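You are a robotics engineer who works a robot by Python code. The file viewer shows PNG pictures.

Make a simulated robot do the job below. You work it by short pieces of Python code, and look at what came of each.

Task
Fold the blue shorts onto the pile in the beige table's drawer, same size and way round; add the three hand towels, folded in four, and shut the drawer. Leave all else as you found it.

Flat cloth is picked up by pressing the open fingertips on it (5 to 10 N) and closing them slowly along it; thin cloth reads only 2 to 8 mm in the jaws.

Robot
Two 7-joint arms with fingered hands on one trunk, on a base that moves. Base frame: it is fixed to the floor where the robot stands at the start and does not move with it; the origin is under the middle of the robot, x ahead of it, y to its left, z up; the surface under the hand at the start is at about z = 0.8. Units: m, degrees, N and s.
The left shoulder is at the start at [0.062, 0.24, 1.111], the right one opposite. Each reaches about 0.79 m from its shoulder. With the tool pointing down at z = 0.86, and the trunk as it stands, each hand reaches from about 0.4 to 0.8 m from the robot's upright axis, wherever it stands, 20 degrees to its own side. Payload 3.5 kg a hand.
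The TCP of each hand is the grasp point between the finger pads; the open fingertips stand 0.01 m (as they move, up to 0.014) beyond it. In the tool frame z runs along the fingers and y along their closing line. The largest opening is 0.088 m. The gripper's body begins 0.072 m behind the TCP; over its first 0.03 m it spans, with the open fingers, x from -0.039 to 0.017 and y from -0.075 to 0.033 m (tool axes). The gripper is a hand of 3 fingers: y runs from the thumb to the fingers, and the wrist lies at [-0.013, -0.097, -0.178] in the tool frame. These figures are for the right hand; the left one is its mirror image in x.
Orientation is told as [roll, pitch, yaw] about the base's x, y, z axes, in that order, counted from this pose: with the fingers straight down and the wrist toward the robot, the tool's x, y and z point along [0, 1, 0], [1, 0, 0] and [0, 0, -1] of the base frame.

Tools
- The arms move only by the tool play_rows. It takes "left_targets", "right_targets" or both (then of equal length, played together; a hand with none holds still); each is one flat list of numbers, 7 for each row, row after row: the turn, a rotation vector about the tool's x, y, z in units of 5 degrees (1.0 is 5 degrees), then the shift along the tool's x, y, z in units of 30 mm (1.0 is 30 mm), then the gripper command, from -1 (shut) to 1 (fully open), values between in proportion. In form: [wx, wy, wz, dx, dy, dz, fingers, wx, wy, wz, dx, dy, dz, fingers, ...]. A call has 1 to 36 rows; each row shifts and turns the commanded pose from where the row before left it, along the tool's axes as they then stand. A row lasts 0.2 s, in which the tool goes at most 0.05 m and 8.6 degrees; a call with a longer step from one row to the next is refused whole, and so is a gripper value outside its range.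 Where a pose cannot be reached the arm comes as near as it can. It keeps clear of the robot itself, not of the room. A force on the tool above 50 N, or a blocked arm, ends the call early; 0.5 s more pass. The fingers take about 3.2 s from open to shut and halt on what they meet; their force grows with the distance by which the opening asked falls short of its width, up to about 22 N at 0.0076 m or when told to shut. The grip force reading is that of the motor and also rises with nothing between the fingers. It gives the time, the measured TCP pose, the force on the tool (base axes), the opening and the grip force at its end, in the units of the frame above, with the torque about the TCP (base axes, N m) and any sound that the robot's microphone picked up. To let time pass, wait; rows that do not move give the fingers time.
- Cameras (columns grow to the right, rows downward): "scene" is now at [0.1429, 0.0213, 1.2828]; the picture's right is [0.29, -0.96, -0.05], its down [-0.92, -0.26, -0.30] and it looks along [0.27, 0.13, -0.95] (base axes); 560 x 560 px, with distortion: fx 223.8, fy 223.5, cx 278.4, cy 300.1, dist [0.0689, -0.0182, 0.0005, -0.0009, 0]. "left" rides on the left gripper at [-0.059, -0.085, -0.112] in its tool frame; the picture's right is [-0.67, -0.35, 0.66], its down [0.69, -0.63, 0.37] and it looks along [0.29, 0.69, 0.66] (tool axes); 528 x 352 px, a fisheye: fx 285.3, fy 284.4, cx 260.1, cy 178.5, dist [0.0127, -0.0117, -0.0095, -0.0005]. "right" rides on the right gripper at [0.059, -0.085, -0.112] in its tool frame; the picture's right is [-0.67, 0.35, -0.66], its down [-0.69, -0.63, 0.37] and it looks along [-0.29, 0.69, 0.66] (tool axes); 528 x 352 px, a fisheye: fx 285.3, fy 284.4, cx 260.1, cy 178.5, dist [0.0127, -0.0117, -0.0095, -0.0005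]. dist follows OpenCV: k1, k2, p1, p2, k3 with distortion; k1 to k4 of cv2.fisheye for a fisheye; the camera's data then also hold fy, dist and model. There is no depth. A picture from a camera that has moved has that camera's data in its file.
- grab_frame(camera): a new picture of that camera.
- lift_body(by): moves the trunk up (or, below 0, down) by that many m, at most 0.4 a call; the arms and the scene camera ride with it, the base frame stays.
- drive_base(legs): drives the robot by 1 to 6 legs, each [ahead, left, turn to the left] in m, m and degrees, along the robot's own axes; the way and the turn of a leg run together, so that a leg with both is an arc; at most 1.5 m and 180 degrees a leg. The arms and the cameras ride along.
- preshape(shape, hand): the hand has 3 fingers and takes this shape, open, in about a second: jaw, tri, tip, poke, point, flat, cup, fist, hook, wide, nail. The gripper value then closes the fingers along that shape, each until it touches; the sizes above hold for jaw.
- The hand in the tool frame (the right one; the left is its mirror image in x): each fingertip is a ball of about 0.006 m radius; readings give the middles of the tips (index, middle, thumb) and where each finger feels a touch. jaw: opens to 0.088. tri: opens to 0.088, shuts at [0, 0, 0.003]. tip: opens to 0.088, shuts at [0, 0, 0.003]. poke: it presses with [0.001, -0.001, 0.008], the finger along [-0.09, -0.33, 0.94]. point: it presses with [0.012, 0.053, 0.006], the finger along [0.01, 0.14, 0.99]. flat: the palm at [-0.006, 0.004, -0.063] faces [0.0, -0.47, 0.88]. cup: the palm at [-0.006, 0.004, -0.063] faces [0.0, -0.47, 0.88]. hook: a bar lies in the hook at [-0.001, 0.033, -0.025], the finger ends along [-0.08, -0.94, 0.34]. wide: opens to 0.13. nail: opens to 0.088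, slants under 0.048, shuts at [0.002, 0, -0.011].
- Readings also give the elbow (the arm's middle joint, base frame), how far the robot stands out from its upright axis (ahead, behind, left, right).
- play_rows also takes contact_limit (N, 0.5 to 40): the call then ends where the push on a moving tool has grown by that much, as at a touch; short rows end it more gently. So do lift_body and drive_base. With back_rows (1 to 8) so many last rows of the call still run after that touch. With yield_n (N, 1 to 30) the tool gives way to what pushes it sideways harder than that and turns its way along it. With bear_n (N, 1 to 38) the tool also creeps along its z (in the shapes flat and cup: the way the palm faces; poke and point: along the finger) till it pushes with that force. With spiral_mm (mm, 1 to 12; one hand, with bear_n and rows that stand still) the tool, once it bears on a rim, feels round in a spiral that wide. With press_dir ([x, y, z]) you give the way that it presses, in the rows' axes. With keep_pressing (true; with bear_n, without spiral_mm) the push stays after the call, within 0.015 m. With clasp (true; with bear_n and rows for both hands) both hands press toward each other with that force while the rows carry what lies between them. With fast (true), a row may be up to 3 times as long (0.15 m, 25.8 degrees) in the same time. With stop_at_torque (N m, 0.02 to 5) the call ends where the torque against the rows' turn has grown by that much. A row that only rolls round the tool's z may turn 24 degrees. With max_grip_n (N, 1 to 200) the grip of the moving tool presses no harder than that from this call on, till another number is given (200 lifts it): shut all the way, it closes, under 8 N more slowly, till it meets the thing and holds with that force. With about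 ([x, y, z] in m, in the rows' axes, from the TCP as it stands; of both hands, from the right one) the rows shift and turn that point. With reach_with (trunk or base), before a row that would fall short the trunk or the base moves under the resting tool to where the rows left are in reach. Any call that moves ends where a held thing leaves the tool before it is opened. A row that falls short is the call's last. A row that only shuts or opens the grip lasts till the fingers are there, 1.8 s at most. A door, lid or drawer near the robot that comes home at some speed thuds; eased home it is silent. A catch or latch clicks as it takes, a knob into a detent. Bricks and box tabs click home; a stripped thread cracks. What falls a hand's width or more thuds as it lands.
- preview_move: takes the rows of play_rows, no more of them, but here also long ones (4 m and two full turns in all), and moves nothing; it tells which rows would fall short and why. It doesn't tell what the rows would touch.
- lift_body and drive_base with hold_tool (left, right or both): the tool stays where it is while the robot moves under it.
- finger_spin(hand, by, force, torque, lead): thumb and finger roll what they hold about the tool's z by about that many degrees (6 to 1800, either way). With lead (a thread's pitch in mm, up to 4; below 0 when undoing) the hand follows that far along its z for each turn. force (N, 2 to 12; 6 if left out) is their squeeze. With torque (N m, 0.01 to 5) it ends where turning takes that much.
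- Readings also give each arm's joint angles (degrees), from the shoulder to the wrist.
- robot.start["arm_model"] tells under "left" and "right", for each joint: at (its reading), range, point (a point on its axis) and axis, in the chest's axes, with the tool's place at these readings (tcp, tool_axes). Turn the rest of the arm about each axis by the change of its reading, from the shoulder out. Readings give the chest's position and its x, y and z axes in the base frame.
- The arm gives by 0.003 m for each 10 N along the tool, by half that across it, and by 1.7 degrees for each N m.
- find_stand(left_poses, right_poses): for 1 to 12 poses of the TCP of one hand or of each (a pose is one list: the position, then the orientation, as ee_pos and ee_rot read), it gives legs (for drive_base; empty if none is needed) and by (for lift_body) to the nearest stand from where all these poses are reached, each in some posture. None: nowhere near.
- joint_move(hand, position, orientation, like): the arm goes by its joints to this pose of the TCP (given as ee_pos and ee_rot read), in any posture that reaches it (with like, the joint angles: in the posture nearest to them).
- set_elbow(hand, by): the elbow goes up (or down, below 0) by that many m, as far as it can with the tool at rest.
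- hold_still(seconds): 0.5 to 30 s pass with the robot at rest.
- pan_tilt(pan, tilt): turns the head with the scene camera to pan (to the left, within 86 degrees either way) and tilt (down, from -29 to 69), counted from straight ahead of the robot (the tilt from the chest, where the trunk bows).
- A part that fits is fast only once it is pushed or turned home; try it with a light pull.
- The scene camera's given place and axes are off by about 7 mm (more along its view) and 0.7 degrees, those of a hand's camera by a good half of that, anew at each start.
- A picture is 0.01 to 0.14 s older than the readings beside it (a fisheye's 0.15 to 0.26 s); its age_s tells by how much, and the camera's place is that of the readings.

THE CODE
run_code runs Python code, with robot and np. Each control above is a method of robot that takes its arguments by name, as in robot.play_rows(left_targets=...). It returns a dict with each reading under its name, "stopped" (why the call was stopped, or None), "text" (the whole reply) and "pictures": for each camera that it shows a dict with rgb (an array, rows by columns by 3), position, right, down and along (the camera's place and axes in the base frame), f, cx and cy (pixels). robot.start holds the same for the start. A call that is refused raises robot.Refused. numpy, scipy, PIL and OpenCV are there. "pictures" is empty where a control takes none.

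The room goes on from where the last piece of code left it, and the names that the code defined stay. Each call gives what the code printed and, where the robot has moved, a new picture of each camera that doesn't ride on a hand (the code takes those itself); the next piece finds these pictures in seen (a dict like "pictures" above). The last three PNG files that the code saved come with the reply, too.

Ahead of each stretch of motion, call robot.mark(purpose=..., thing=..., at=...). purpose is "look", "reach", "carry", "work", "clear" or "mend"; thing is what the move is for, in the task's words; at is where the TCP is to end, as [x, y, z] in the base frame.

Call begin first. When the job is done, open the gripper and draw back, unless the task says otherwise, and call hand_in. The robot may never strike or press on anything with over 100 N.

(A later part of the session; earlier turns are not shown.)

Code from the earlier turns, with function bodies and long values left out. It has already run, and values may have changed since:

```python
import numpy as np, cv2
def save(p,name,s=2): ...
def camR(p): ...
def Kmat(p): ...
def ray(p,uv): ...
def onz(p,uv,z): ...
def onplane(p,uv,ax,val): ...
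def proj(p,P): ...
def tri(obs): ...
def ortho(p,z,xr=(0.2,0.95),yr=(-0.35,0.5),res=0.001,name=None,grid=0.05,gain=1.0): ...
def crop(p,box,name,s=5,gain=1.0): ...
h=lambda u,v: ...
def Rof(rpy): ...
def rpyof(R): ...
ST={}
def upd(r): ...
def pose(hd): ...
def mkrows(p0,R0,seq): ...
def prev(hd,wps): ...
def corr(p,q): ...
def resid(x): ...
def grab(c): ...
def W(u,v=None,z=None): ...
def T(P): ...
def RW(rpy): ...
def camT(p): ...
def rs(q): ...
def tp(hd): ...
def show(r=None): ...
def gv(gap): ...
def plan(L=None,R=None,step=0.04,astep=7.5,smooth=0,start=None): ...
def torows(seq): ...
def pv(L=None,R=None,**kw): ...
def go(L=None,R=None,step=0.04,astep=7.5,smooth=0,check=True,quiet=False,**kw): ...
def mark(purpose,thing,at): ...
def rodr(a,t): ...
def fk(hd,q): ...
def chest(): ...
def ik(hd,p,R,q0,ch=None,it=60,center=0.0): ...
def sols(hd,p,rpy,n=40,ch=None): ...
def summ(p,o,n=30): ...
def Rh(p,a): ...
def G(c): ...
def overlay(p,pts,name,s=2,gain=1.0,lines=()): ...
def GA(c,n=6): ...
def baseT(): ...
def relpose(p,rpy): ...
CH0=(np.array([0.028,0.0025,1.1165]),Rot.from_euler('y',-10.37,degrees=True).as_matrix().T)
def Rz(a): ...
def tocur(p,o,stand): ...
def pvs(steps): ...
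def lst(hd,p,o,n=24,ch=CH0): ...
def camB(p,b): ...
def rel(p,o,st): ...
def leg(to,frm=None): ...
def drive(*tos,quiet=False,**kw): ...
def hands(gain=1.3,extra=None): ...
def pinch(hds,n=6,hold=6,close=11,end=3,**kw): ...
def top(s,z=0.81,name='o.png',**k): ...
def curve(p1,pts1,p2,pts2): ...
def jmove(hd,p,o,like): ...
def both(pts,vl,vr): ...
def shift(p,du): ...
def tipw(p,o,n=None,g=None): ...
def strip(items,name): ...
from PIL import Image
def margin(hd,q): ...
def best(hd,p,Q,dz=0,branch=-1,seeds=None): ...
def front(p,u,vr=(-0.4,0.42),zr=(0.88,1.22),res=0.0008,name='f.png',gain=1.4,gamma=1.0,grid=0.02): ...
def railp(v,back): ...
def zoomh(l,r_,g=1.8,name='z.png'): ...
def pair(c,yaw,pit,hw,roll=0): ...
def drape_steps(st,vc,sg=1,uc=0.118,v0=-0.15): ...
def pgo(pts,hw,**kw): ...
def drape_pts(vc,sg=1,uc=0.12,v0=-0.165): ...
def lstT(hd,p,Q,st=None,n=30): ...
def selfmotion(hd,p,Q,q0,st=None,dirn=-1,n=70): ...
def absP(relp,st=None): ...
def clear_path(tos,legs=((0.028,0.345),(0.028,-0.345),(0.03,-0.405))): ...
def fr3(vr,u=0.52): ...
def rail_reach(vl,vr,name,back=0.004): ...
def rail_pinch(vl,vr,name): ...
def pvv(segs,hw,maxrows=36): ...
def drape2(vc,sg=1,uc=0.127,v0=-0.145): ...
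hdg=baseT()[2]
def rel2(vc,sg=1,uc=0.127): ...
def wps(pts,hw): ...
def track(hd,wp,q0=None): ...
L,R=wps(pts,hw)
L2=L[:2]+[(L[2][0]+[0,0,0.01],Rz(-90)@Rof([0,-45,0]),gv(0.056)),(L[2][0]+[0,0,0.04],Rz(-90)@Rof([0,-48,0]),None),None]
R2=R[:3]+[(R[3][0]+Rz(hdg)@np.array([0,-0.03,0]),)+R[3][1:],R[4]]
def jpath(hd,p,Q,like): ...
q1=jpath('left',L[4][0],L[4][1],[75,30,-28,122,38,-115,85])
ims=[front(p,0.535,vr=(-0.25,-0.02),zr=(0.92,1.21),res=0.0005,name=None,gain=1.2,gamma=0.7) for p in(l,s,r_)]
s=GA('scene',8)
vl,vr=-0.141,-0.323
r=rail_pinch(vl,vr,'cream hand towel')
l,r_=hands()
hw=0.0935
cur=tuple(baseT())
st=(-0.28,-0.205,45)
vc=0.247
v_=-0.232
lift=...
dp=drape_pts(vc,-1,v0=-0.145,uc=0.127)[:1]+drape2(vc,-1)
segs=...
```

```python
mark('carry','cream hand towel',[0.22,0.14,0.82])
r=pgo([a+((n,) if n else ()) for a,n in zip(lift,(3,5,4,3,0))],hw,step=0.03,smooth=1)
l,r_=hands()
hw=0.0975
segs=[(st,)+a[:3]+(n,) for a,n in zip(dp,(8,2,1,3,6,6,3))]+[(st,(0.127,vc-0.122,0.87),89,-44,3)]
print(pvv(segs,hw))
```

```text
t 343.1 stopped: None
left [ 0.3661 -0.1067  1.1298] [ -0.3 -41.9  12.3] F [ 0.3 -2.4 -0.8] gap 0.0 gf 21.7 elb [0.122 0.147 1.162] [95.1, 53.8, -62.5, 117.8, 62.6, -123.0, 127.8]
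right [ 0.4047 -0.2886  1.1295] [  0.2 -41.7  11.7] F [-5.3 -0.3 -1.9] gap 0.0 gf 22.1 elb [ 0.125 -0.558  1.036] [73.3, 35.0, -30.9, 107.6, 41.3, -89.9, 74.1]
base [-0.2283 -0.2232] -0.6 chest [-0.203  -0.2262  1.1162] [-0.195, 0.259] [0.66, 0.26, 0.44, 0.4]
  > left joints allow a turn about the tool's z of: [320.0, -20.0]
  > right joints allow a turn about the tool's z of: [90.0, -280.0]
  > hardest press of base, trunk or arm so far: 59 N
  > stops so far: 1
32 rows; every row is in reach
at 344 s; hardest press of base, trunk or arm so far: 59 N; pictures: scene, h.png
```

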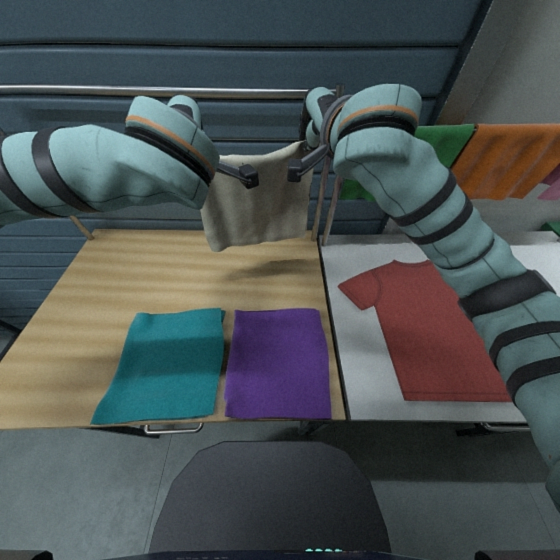

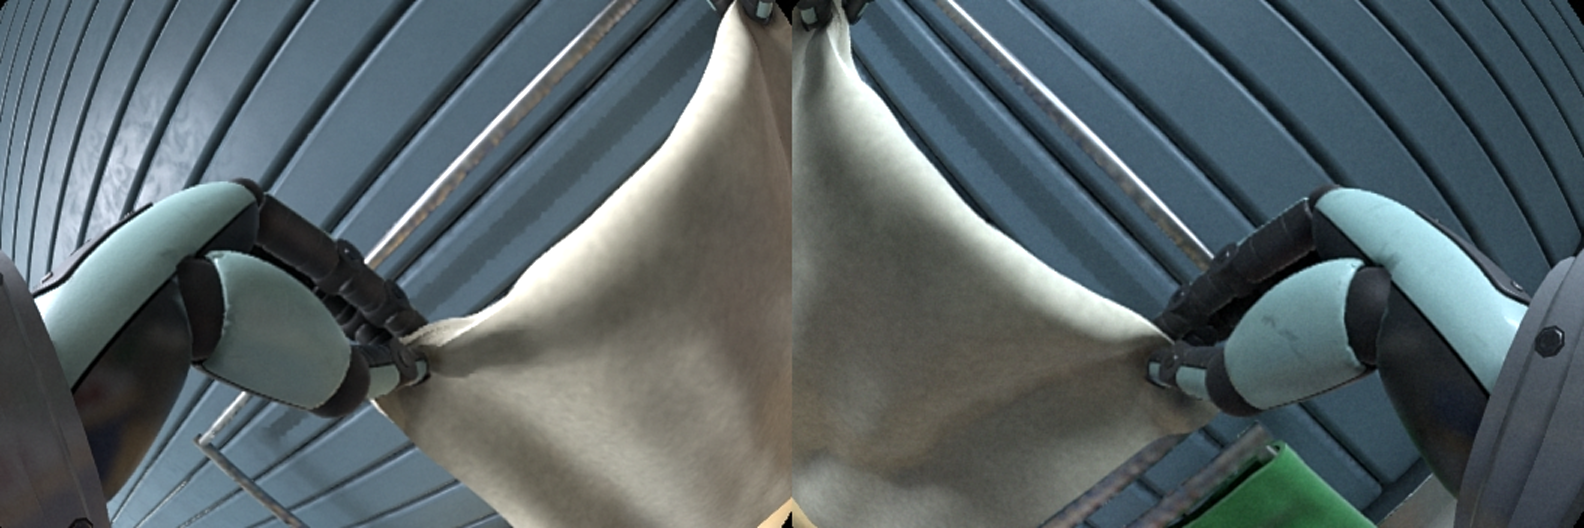

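```python
r=upd(robot.set_elbow(hand='left',by=-0.12))
r=drive([-0.30,-0.215,10],[-0.28,-0.205,45],quiet=True)
print(baseT(),pgo(dp,hw,dry=True,step=0.025))
r=pgo(dp[:1],hw,step=0.025)
s=GA('scene',3); crop(s,(120,130,300,290),'c.png',6,1.5)
l,r_=hands()
print(pgo(dp[1:],hw,dry=True,step=0.02,smooth=1))
```

```text
[-0.2813 -0.2065 45.8   ] 28 rows; every row is in reach
t 350.9 stopped: None
left [0.0297 0.3926 1.0596] [  0.1 -41.9  89.7] F [ 1.7 -1.8 -1.5] gap 0.0 gf 21.4 elb [-0.239  0.249  1.001] [70.2, 26.1, -35.0, 93.7, 29.5, -142.6, 118.3]
right [0.2258 0.3952 1.0596] [ -0.  -41.9  90. ] F [-3.6 -4.2 -1.8] gap 0.0 gf 21.9 elb [ 0.114 -0.059  1.111] [95.4, 12.5, -35.1, 22.8, 107.6, -31.9, -40.2]
base [-0.2813 -0.2066] 45.8 chest [-0.2622 -0.1869  1.1158] [-0.195, 0.26] [0.81, 0.25, 0.36, 0.3]
  > left joints allow a turn about the tool's z of: [340.0, -70.0]
  > right joints allow a turn about the tool's z of: [0.0, 0.0]
  > hardest press of base, trunk or arm so far: 59 N
  > stops so far: 1
22 rows; every row is in reach
at 352 s; hardest press of base, trunk or arm so far: 59 N; pictures: scene, c.png, h.png
```

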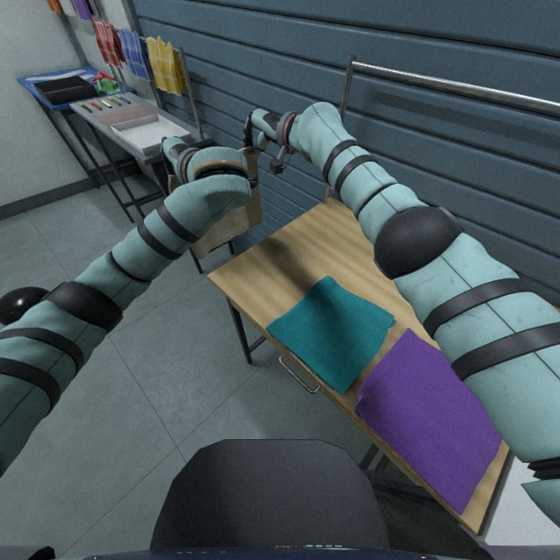

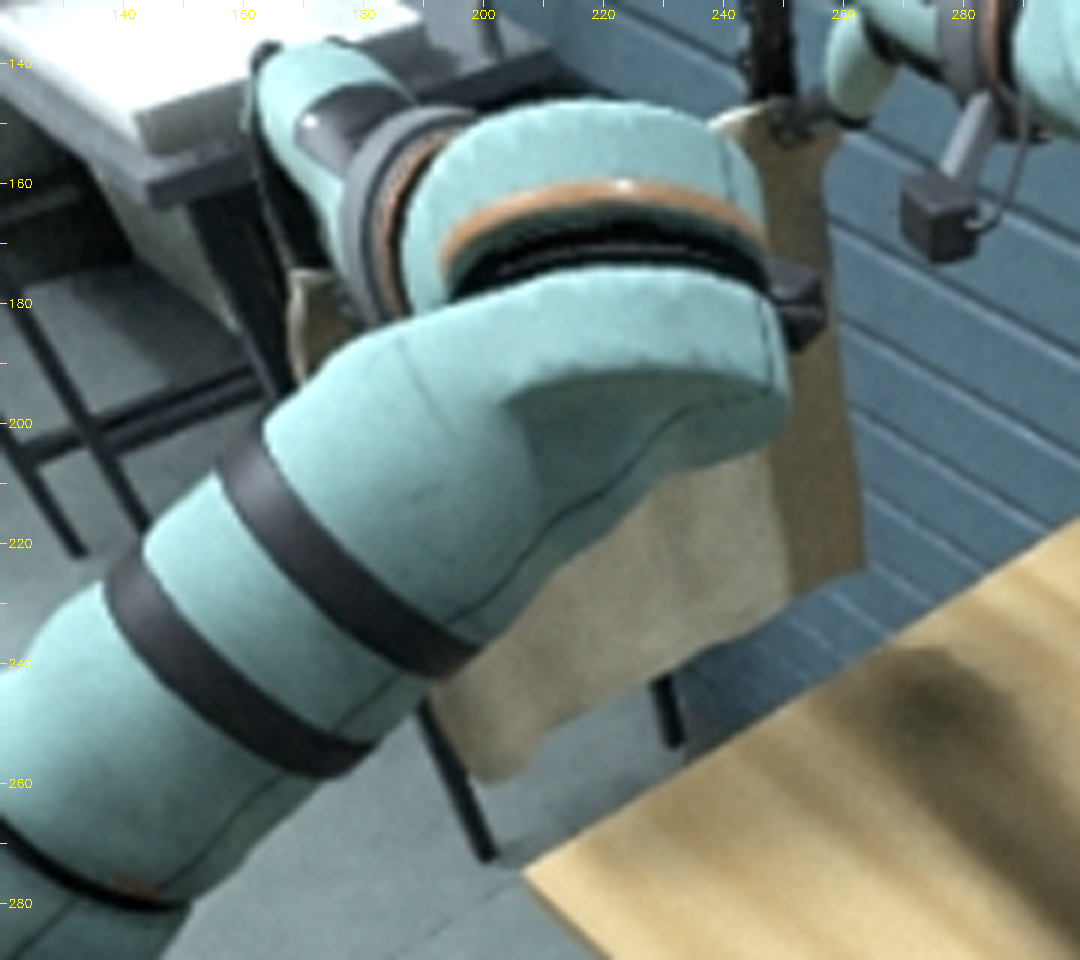

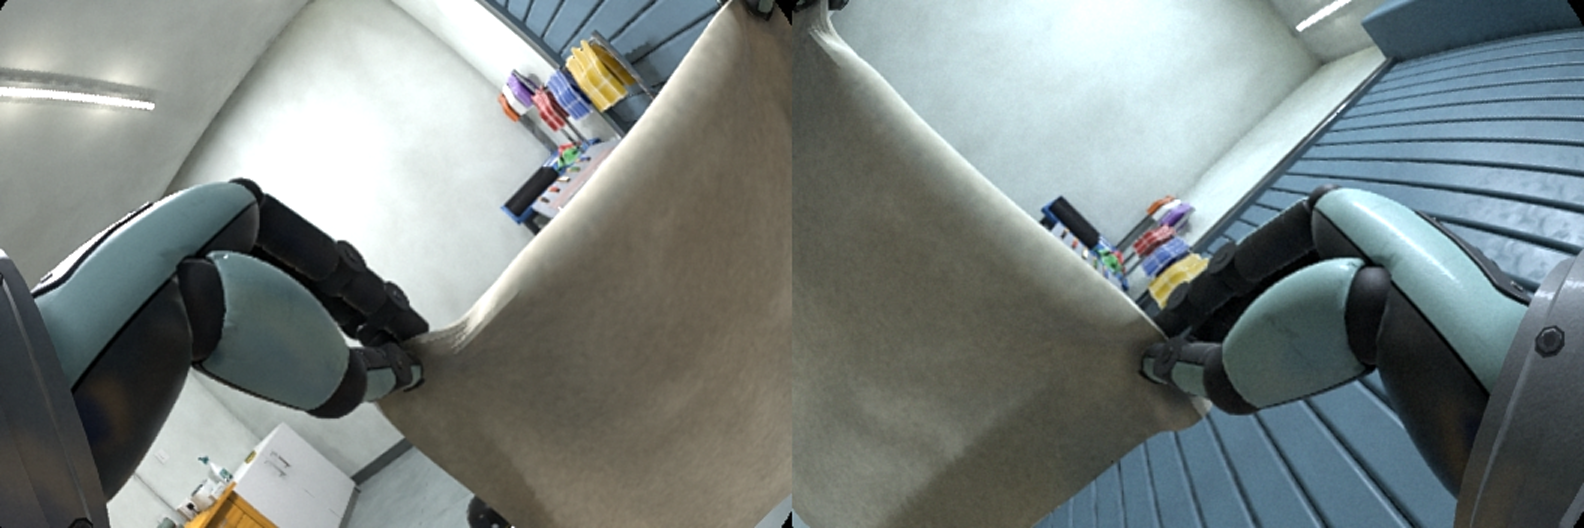

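```python
r=pgo(dp[1:],hw,step=0.02,smooth=1)
l,r_=hands(); s=GA('scene',4); top(s,0.805)
```

```text
t 359.8 stopped: None
left [0.0301 0.1419 0.8209] [  0.  -45.   90.1] F [ 1.3 -1.5 -0.6] gap 0.0 gf 22.0 elb [-0.249  0.058  0.854] [39.4, -6.2, -56.9, 82.3, 2.3, -157.0, 150.0]
right [0.2238 0.1398 0.8203] [  0.2 -45.1  89.9] F [-3.  -4.4 -3.3] gap 0.0 gf 21.7 elb [ 0.211 -0.326  0.973] [48.4, 53.1, -58.8, 90.0, 63.1, 9.6, -5.2]
base [-0.2813 -0.2065] 45.8 chest [-0.2623 -0.1892  1.116 ] [-0.195, 0.26] [0.63, 0.25, 0.31, 0.51]
  > left joints allow a turn about the tool's z of: [290.0, 0.0]
  > right joints allow a turn about the tool's z of: [0.0, -250.0]
  > hardest press of base, trunk or arm so far: 59 N
  > stops so far: 1
at 360 s; hardest press of base, trunk or arm so far: 59 N; pictures: scene, h.png, o.png
```

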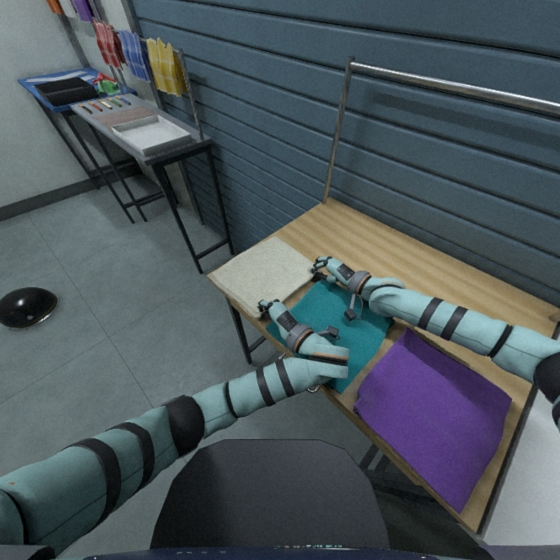

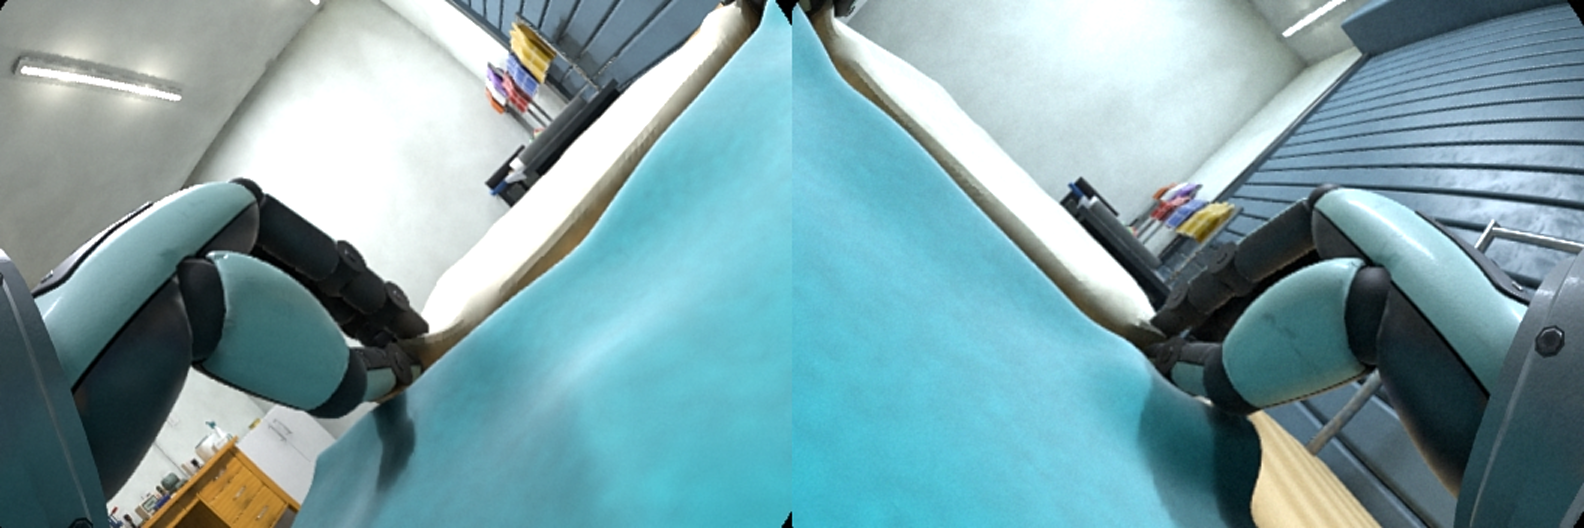

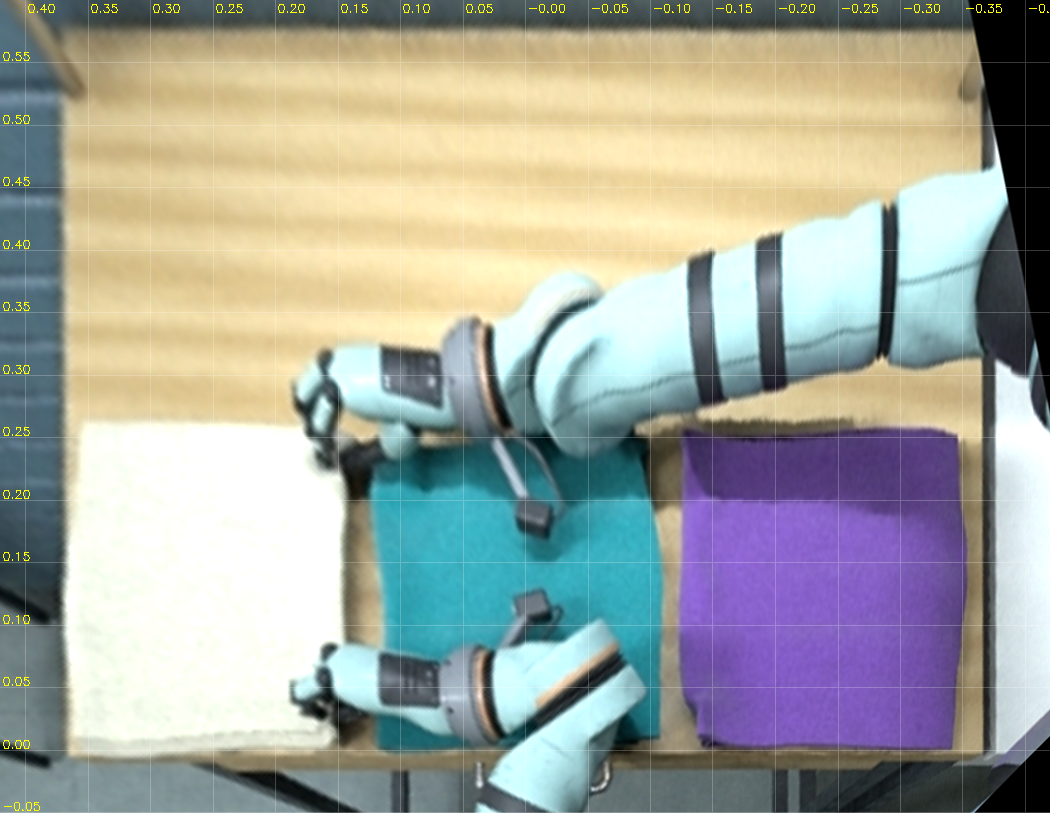

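```python
mark('clear','cream hand towel',[0.22,0.13,0.94])
pts=rel2(vc,-1)
pts[0]=((0.127,vc-0.108,0.838),90,-45,gv(0.026),5); pts[1]=((0.127,vc-0.114,0.878),89,-44,gv(0.04)); pts[2]=((0.127,vc-0.11,0.94),80,-42,gv(0.04))
print(pgo(pts,hw,dry=True,step=0.035))
r=pgo(pts,hw,step=0.035)
s=GA('scene',8); top(s,0.805)
print('floor thing',onz(s,[(27,305),(57,300),(0,320)],0.05))
for st in[(-0.565,-0.04,-12),(-0.565,-0.08,-10),(-0.55,-0.04,-14),(-0.55,-0.06,-10),(-0.535,-0.02,-14),(-0.565,-0.12,-5)]:
    o=[]
    for hd,v in(('left',-0.155),('right',-0.32)):
        M=Rz(-st[2]); p=M@(np.array([0.129,v,0.812])-[st[0],st[1],0]); b=best(hd,p,M@Rof([0,0,0]))
        o.append(None if b[1] is None else round(b[1][3]))
    print(st,o)
```

```text
9 rows; every row is in reach
t 362.8 stopped: None
left [0.0307 0.1545 0.9392] [ -0.2 -42.2  80.5] F [ 1.6 -1.  -2.9] gap 0.04 gf 0.1 elb [-0.233  0.101  0.875] [47.1, -0.8, -52.2, 106.4, 11.5, -161.9, 131.5]
right [0.2209 0.1209 0.9395] [  0.  -41.9  79.8] F [-3.  -3.5 -0.7] gap 0.0377 gf 0.1 elb [ 0.162 -0.337  0.906] [33.9, 40.1, -18.4, 112.9, 48.8, -42.6, 22.5]
base [-0.2813 -0.2065] 45.8 chest [-0.2625 -0.1892  1.1159] [-0.195, 0.26] [0.62, 0.25, 0.31, 0.48]
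  > left joints allow a turn about the tool's z of: [360.0, -20.0]
  > right joints allow a turn about the tool's z of: [60.0, -20.0]
  > hardest press of base, trunk or arm so far: 59 N
  > stops so far: 1
floor thing [[-0.7174  1.6169  0.05  ]
 [-0.5768  1.5339  0.05  ]
 [-0.8568  1.6005  0.05  ]]
(-0.565, -0.04, -12) [36, 34]
(-0.565, -0.08, -10) [45, 42]
(-0.55, -0.04, -14) [50, 39]
(-0.55, -0.06, -10) [47, 51]
(-0.535, -0.02, -14) [51, 48]
(-0.565, -0.12, -5) [44, 54]
at 363 s; hardest press of base, trunk or arm so far: 59 N; pictures: scene, o.png
```

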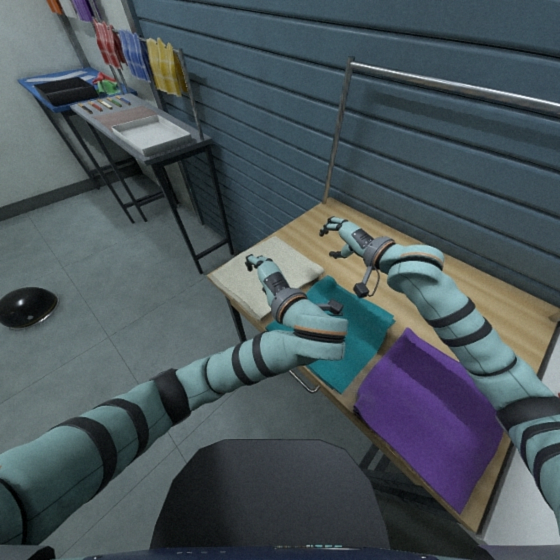

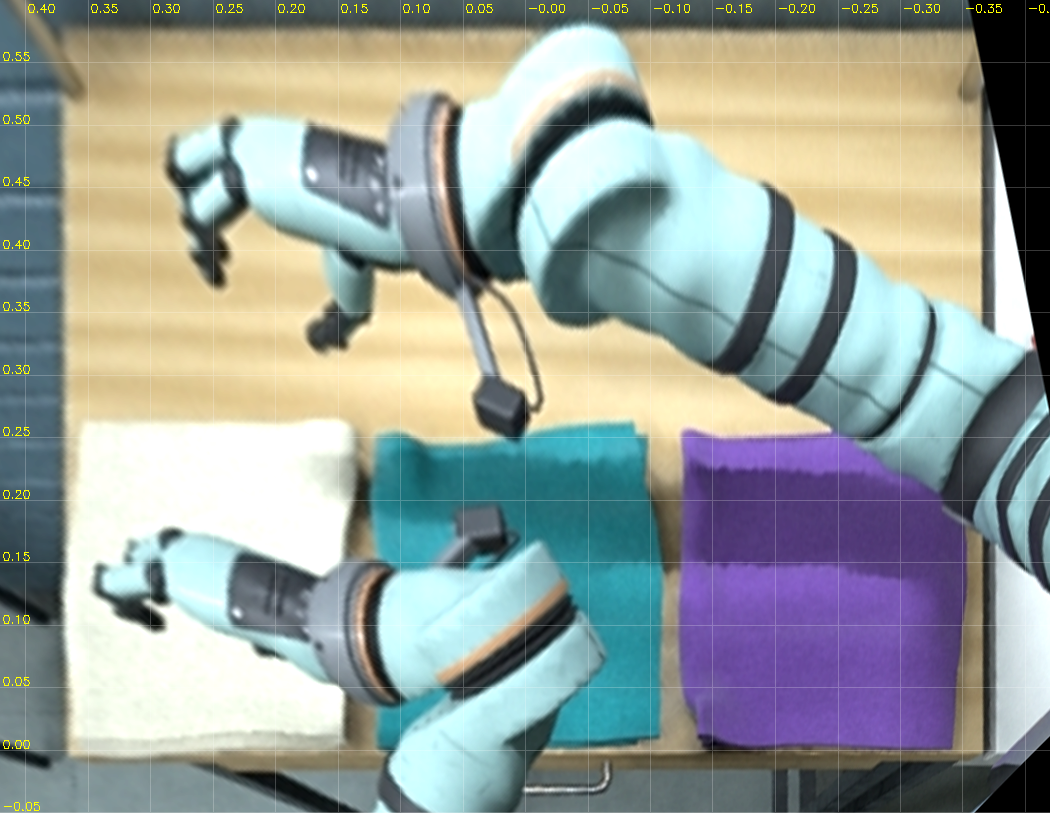

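```python
hdg=baseT()[2]
L1=[(absP((0.53,0.13,0.95)),Rz(hdg+15)@Rof([0,-28,0]),gv(0.06)),(absP((0.56,0.20,0.95)),Rz(hdg)@Rof([0,-12,0]),1)]
R1=[(absP((0.54,-0.18,0.95)),Rz(hdg+28)@Rof([6,-48,0]),gv(0.04)),(absP((0.50,-0.21,0.93)),Rz(hdg)@Rof([10,-52,22]),gv(0.04))]
print(pv(L1,R1,smooth=1), clear_path([(-0.36,0.10,15),(-0.585,0.15,0)]))
mark('reach','drawer handle',[0.002,-0.02,0.7105])
r=go(L=L1,R=R1,smooth=1)
s=GA('scene',8); top(s,0.805)
```

```text
7 rows; every row is in reach leg clearance 0.115 belly 0.054
t 365.3 stopped: None
left [-0.0333  0.3347  0.95  ] [  0.2 -11.9  45.7] F [ 0.4 -1.3 -0.8] gap 0.0869 gf 0.0 elb [-0.382  0.276  0.96 ] [48.2, 44.5, -21.2, 118.6, 63.8, -111.6, 82.0]
right [0.2175 0.0059 0.9305] [  9.8 -52.2  68. ] F [-2.  -5.6 -2.3] gap 0.0377 gf 0.0 elb [ 0.101 -0.461  0.894] [6.8, 45.4, -5.9, 126.1, 46.7, -20.8, 16.5]
base [-0.2813 -0.2065] 45.8 chest [-0.2636 -0.1888  1.1161] [-0.195, 0.26] [0.62, 0.25, 0.48, 0.53]
  > left joints allow a turn about the tool's z of: [170.0, -40.0]
  > right joints allow a turn about the tool's z of: [50.0, -250.0]
  > hardest press of base, trunk or arm so far: 59 N
  > stops so far: 1
at 365 s; hardest press of base, trunk or arm so far: 59 N; pictures: scene, o.png
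```

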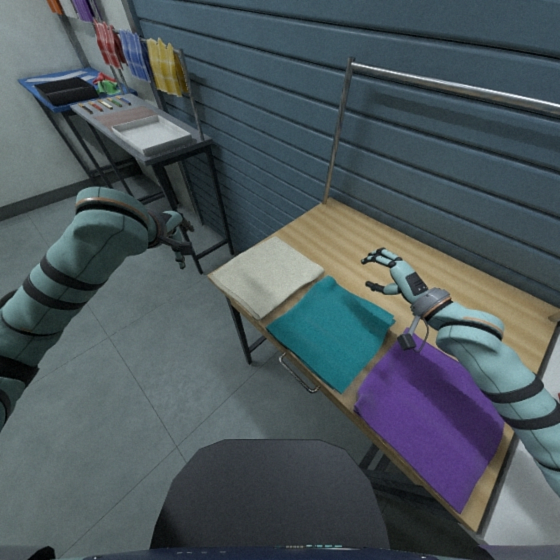

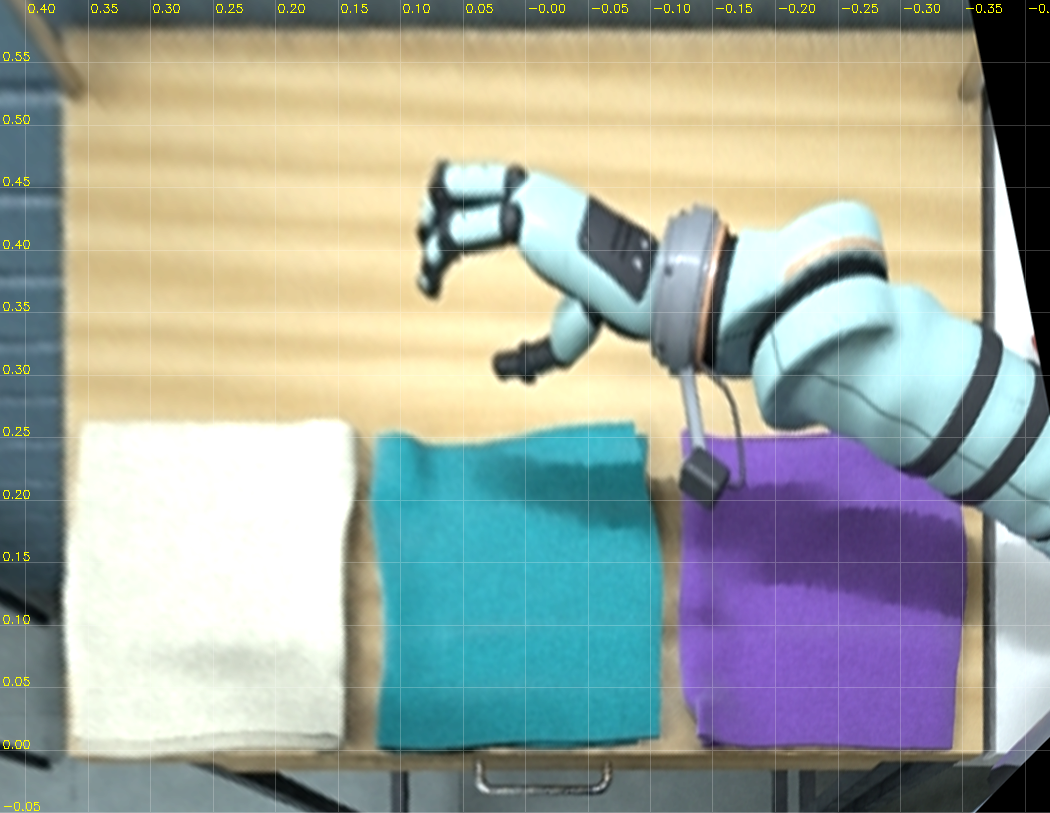

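```python
s_ref=s
r=drive([-0.36,0.10,15],[-0.59,0.15,0])
s=GA('scene',6); l,r_=hands()
overlay(s,[],'ov.png',3,1.5,lines=[([-0.004,-0.055,0.716],[-0.004,0.055,0.716]),([0.032,-0.333,0.658],[0.032,0.333,0.658]),([0,-0.37,0.8],[0,0.37,0.8])])
im=Image.open('ov.png').crop((550,600,1450,1050)); im.resize((1500,750),Image.LANCZOS).save('ov.png')
```

```text
[[0.0883, 0.3079, -30.8], [-0.2221, 0.0798, -15.0]] dt 4.1
t 369.4 stopped: None
left [-0.0302  0.352   0.9494] [  0.2 -11.9   0.2] F [-0.9 -1.6 -1.5] gap 0.0869 gf 0.0 elb [-0.317  0.559  0.96 ] [48.1, 44.5, -21.2, 118.6, 63.7, -111.5, 82.0]
right [-0.0881 -0.0573  0.9302] [  9.9 -52.2  22.5] F [-6.1 -0.  -3. ] gap 0.0377 gf 0.0 elb [-0.503 -0.302  0.894] [6.9, 45.4, -5.9, 126.0, 46.7, -20.8, 16.4]
base [-0.5945  0.1483] 0.2 chest [-0.5646  0.1487  1.1161] [-0.195, 0.26] [0.62, 0.25, 0.48, 0.53]
  > hardest press of base, trunk or arm so far: 59 N
  > stops so far: 1
at 369 s; hardest press of base, trunk or arm so far: 59 N; pictures: scene, h.png, ov.png
```

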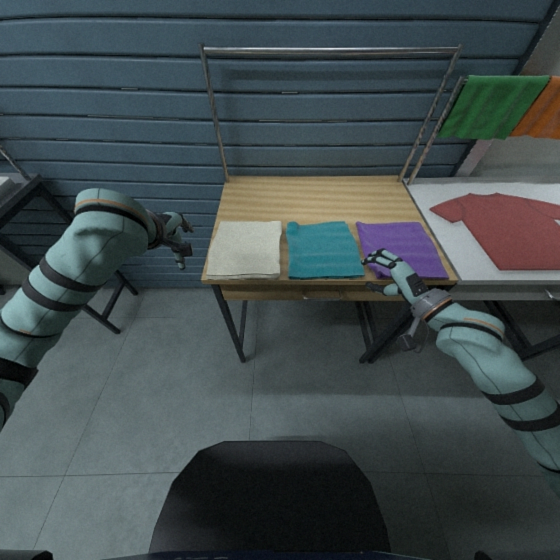

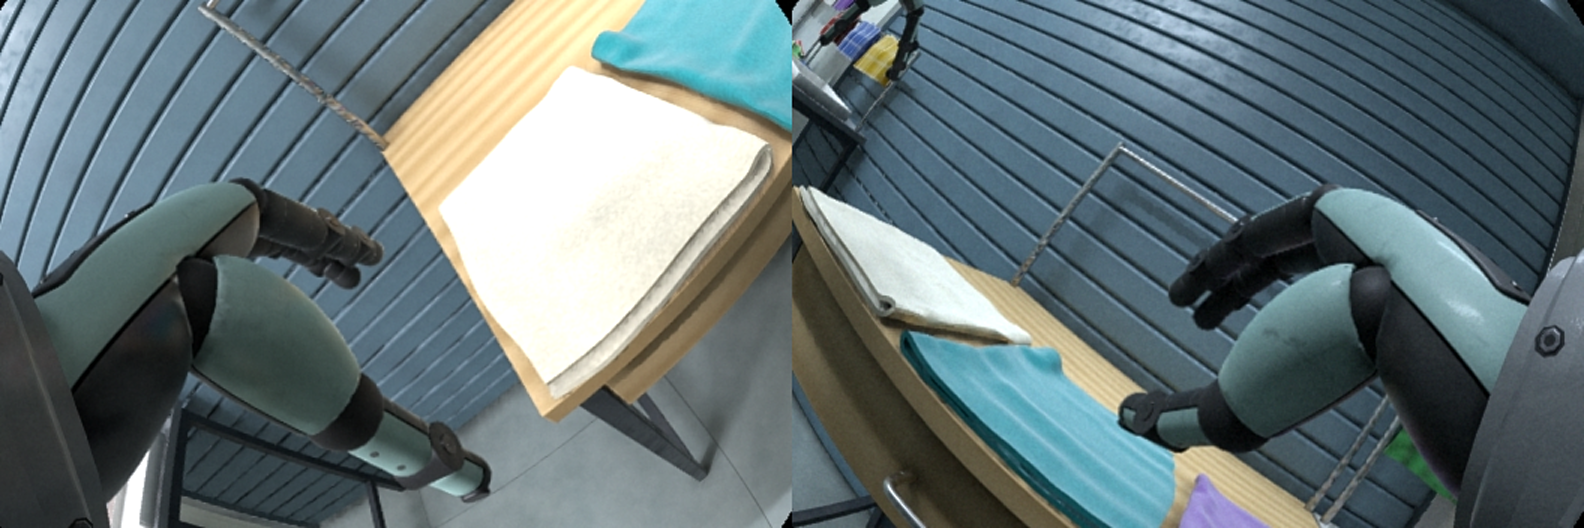

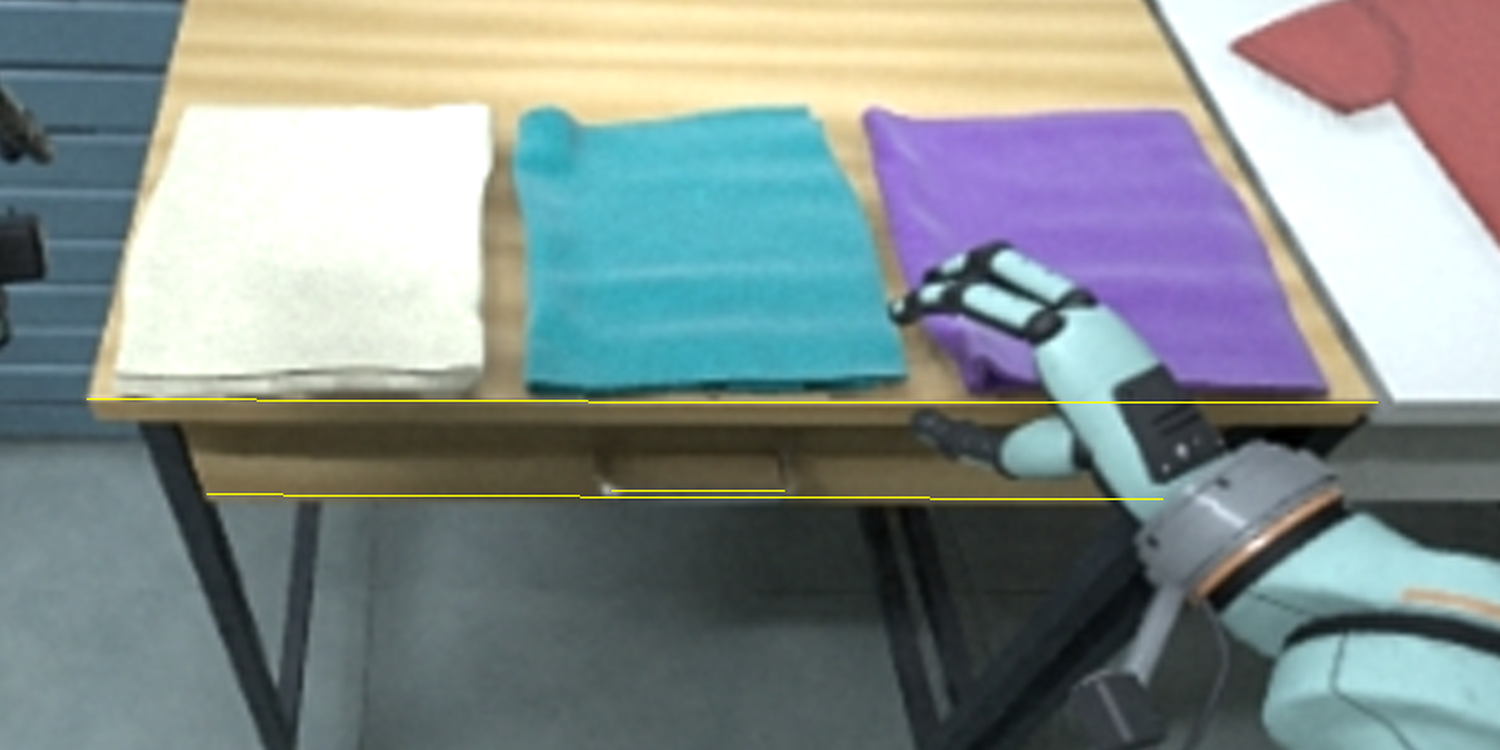

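```python
OHR=[12,-58,22]
Ra=[([-0.082,-0.052,0.832],OHR,gv(0.04))]
Rb=[([-0.07,-0.05,0.765],OHR,None),([-0.054,-0.045,0.732],OHR,None),([-0.002,-0.02,0.7105],OHR,None,4)]
Rc=[([-0.28,-0.02,0.7095],OHR,None),([-0.355,-0.02,0.7095],[12,-58,25],None)]
print(pv(R=Ra+Rb+Rc,step=0.03))
r=go(R=Ra,step=0.035,quiet=True)
r_=GA('right',10); print(r_['position'])
front(r_,0.003,vr=(-0.16,0.30),zr=(0.77,0.87),res=0.0003,name='f.png',gain=1.3,gamma=0.7,grid=0.01)
crop(r_,(0,100,330,352),'c.png',4,1.7)
```

```text
26 rows; every row is in reach
[-0.234  -0.0775  0.8256]
at 371 s; hardest press of base, trunk or arm so far: 59 N; pictures: scene, f.png, c.png
```

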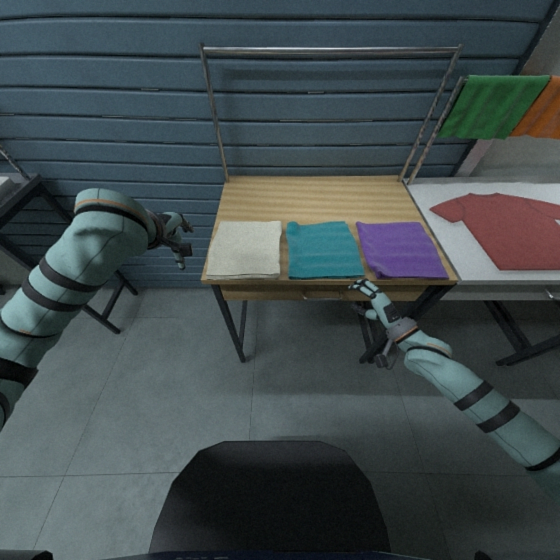

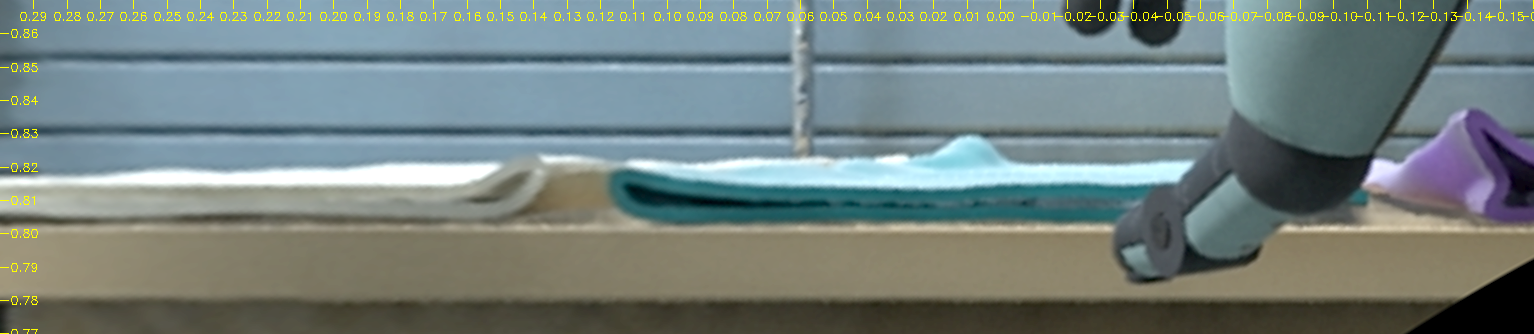

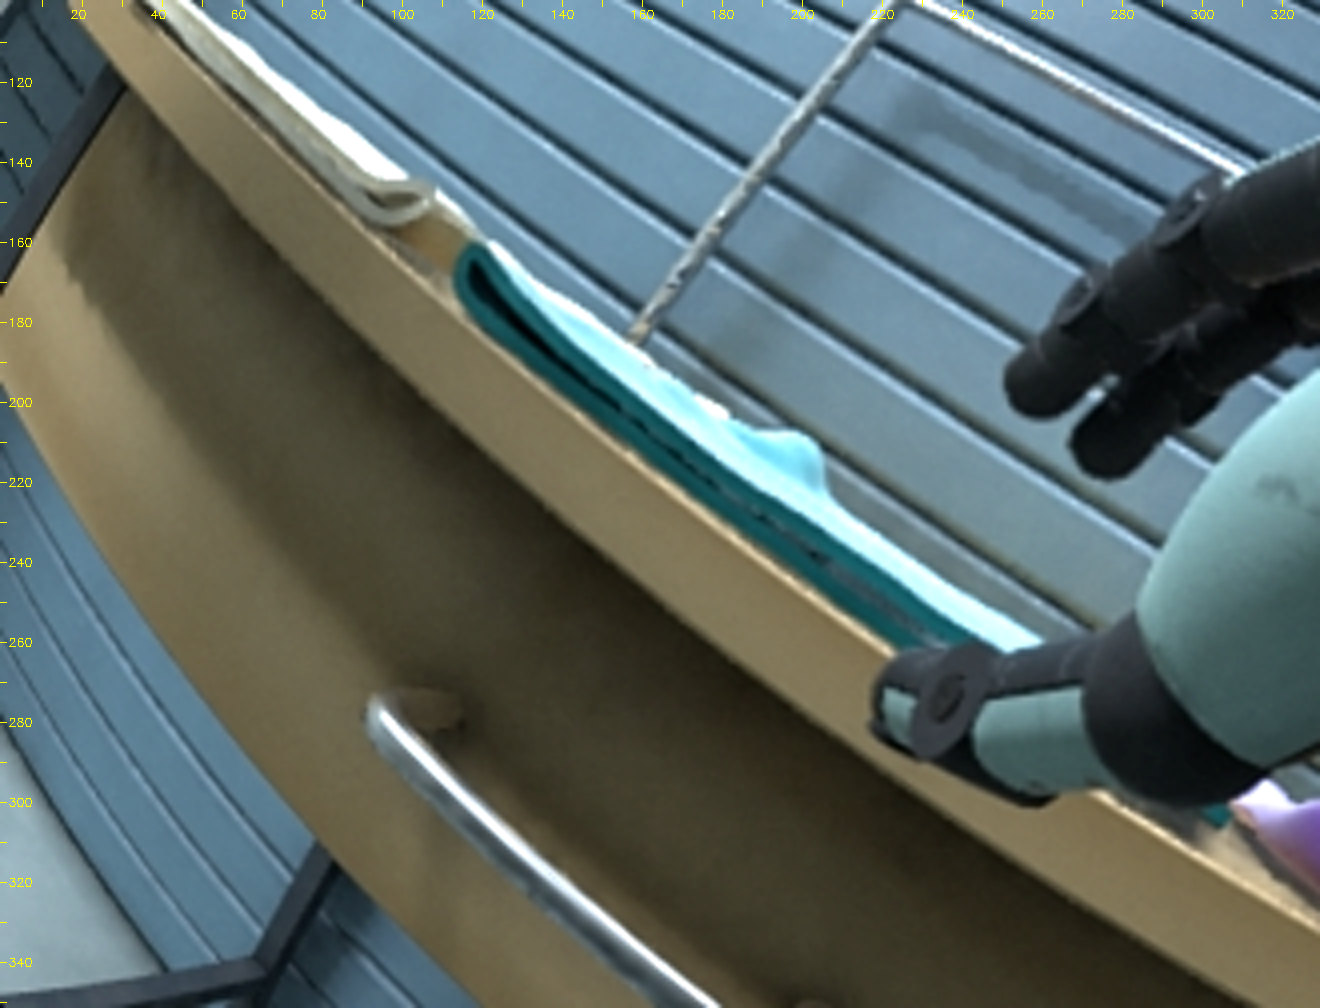

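```python
print(tri([(r_,(93.5,277)),(s,(304.3,298))]), onplane(r_,[(93.5,278)],2,0.718))
r=go(R=Rb,step=0.03,smooth=1)
l,r_=hands()
```

```text
(array([-0.0039,  0.058 ,  0.7139]), [0.0002, 0.0002]) [[-0.0135  0.0515  0.718 ]]
t 374.0 stopped: None
left [-0.0302  0.3522  0.9495] [  0.2 -11.9   0.3] F [-0.9 -1.1 -0.9] gap 0.0869 gf 0.0 elb [-0.317  0.559  0.96 ] [48.1, 44.5, -21.2, 118.8, 63.8, -111.7, 82.1]
right [-0.0021 -0.02    0.7101] [ 11.9 -58.1  21.8] F [-5.8 -1.2 -1. ] gap 0.0377 gf 0.2 elb [-0.398 -0.229  0.87 ] [28.8, 33.9, -41.7, 65.4, 22.7, 38.4, 5.0]
base [-0.5944  0.1483] 0.2 chest [-0.5639  0.149   1.1161] [-0.195, 0.26] [0.62, 0.25, 0.48, 0.45]
  > right joints allow a turn about the tool's z of: [50.0, -180.0]
  > hardest press of base, trunk or arm so far: 59 N
  > stops so far: 1
at 374 s; hardest press of base, trunk or arm so far: 59 N; pictures: scene, h.png
```

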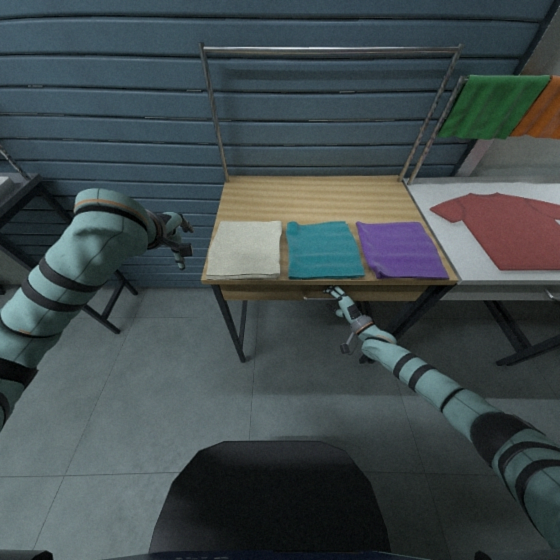

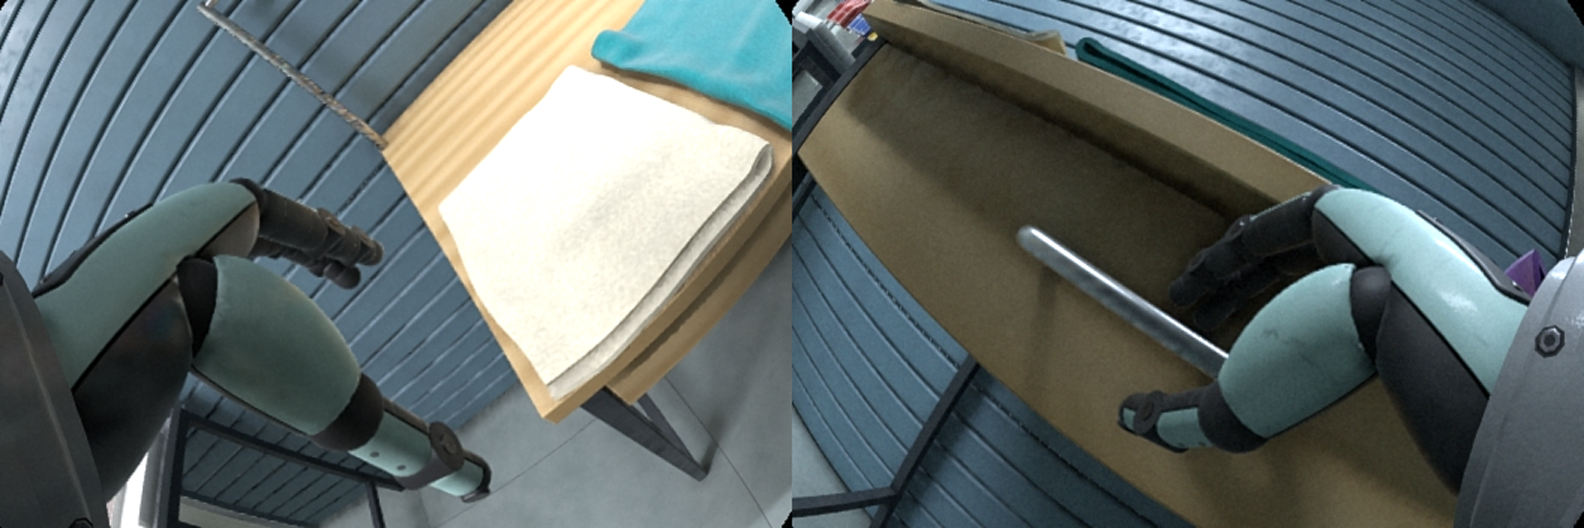

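```python
r=go(R=[(None,None,-1,4)],check=False,quiet=True); print(ST['right_finger_gap'],ST['right_grip_force'],tp('right')[0])
mark('work','drawer',[-0.36,-0.02,0.7095])
r=go(R=[([-0.02,-0.02,0.7095],OHR,-1,2),([-0.255,-0.02,0.7095],OHR,-1),([-0.27,-0.02,0.7095],OHR,-1,1)],step=0.025)
print(track('right',[([-0.362,-0.02,0.7095],[12,-58,25],-1)]))
```

```text
0.0007 22.4 [-0.0012 -0.0196  0.7069]
t 379.6 stopped: None
left [-0.0297  0.3515  0.9493] [  0.2 -11.9   0.2] F [-1.2  0.   0.2] gap 0.0869 gf 0.1 elb [-0.317  0.559  0.96 ] [48.2, 44.6, -21.2, 118.8, 63.9, -111.8, 82.2]
right [-0.2698 -0.0201  0.7083] [ 12.1 -57.7  21.8] F [  0.   -0.7 -10.2] gap 0.0004 gf 22.3 elb [-0.623 -0.276  0.89 ] [-14.9, 41.3, -36.1, 104.4, 17.8, 42.7, -14.8]
base [-0.5944  0.1483] 0.2 chest [-0.5632  0.1482  1.1155] [-0.195, 0.26] [0.62, 0.25, 0.48, 0.5]
  > right_touch: [[0.0034, 0.0064, -0.003], -, [0.0002, -0.0028, -0.0039]]
  > right joints allow a turn about the tool's z of: [60.0, -120.0]
  > hardest press of base, trunk or arm so far: 59 N
  > stops so far: 1
[[-17  42 -37 104  16  45 -15  90   0]
 [-19  43 -38 105  14  48 -16  91   0]
 [-22  44 -39 106  12  51 -18  91   0]
 [-24  45 -40 106   9  54 -19  92   0]]
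at 380 s; hardest press of base, trunk or arm so far: 59 N; pictures: scene
```

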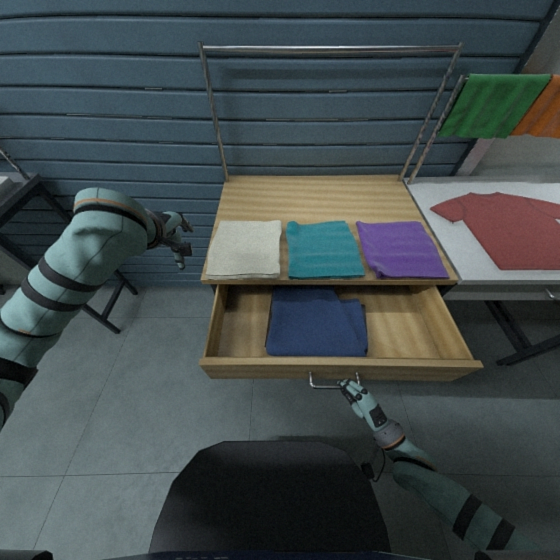

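```python
r=upd(robot.set_elbow(hand='right',by=0.03)); print(T(ST['right_elbow']))
r=go(R=[([-0.34,-0.02,0.7085],[12,-58,24],-1),([-0.357,-0.02,0.7085],[12,-58,25],-1,3)],step=0.018)
s=GA('scene',8)
ortho(s,0.72,xr=(-0.40,0.05),yr=(-0.36,0.36),name='o.png',gain=1.9,res=0.0006)
l,r_=hands()
```

```text
[-0.5342 -0.3241  0.916 ]
t 382.5 stopped: None
left [-0.03    0.3517  0.9494] [  0.2 -11.9   0.2] F [-0.7 -1.6 -0.3] gap 0.0869 gf 0.0 elb [-0.317  0.559  0.96 ] [48.2, 44.6, -21.2, 118.8, 63.9, -111.8, 82.2]
right [-0.3564 -0.0202  0.7088] [ 12.1 -58.1  24.9] F [ 2.3  1.8 -9.5] gap 0.0011 gf 21.9 elb [-0.577 -0.331  0.932] [-6.1, 57.5, -66.7, 107.0, 31.7, 69.4, -45.1]
base [-0.5944  0.1483] 0.2 chest [-0.5636  0.1486  1.1154] [-0.195, 0.26] [0.62, 0.25, 0.48, 0.55]
  > right_touch: [[0.0039, 0.0049, -0.0026], -, [-0.0001, -0.0044, -0.0047]]
  > right joints allow a turn about the tool's z of: [170.0, -360.0]
  > hardest press of base, trunk or arm so far: 59 N
  > stops so far: 1
at 382 s; hardest press of base, trunk or arm so far: 59 N; pictures: scene, o.png, h.png
```

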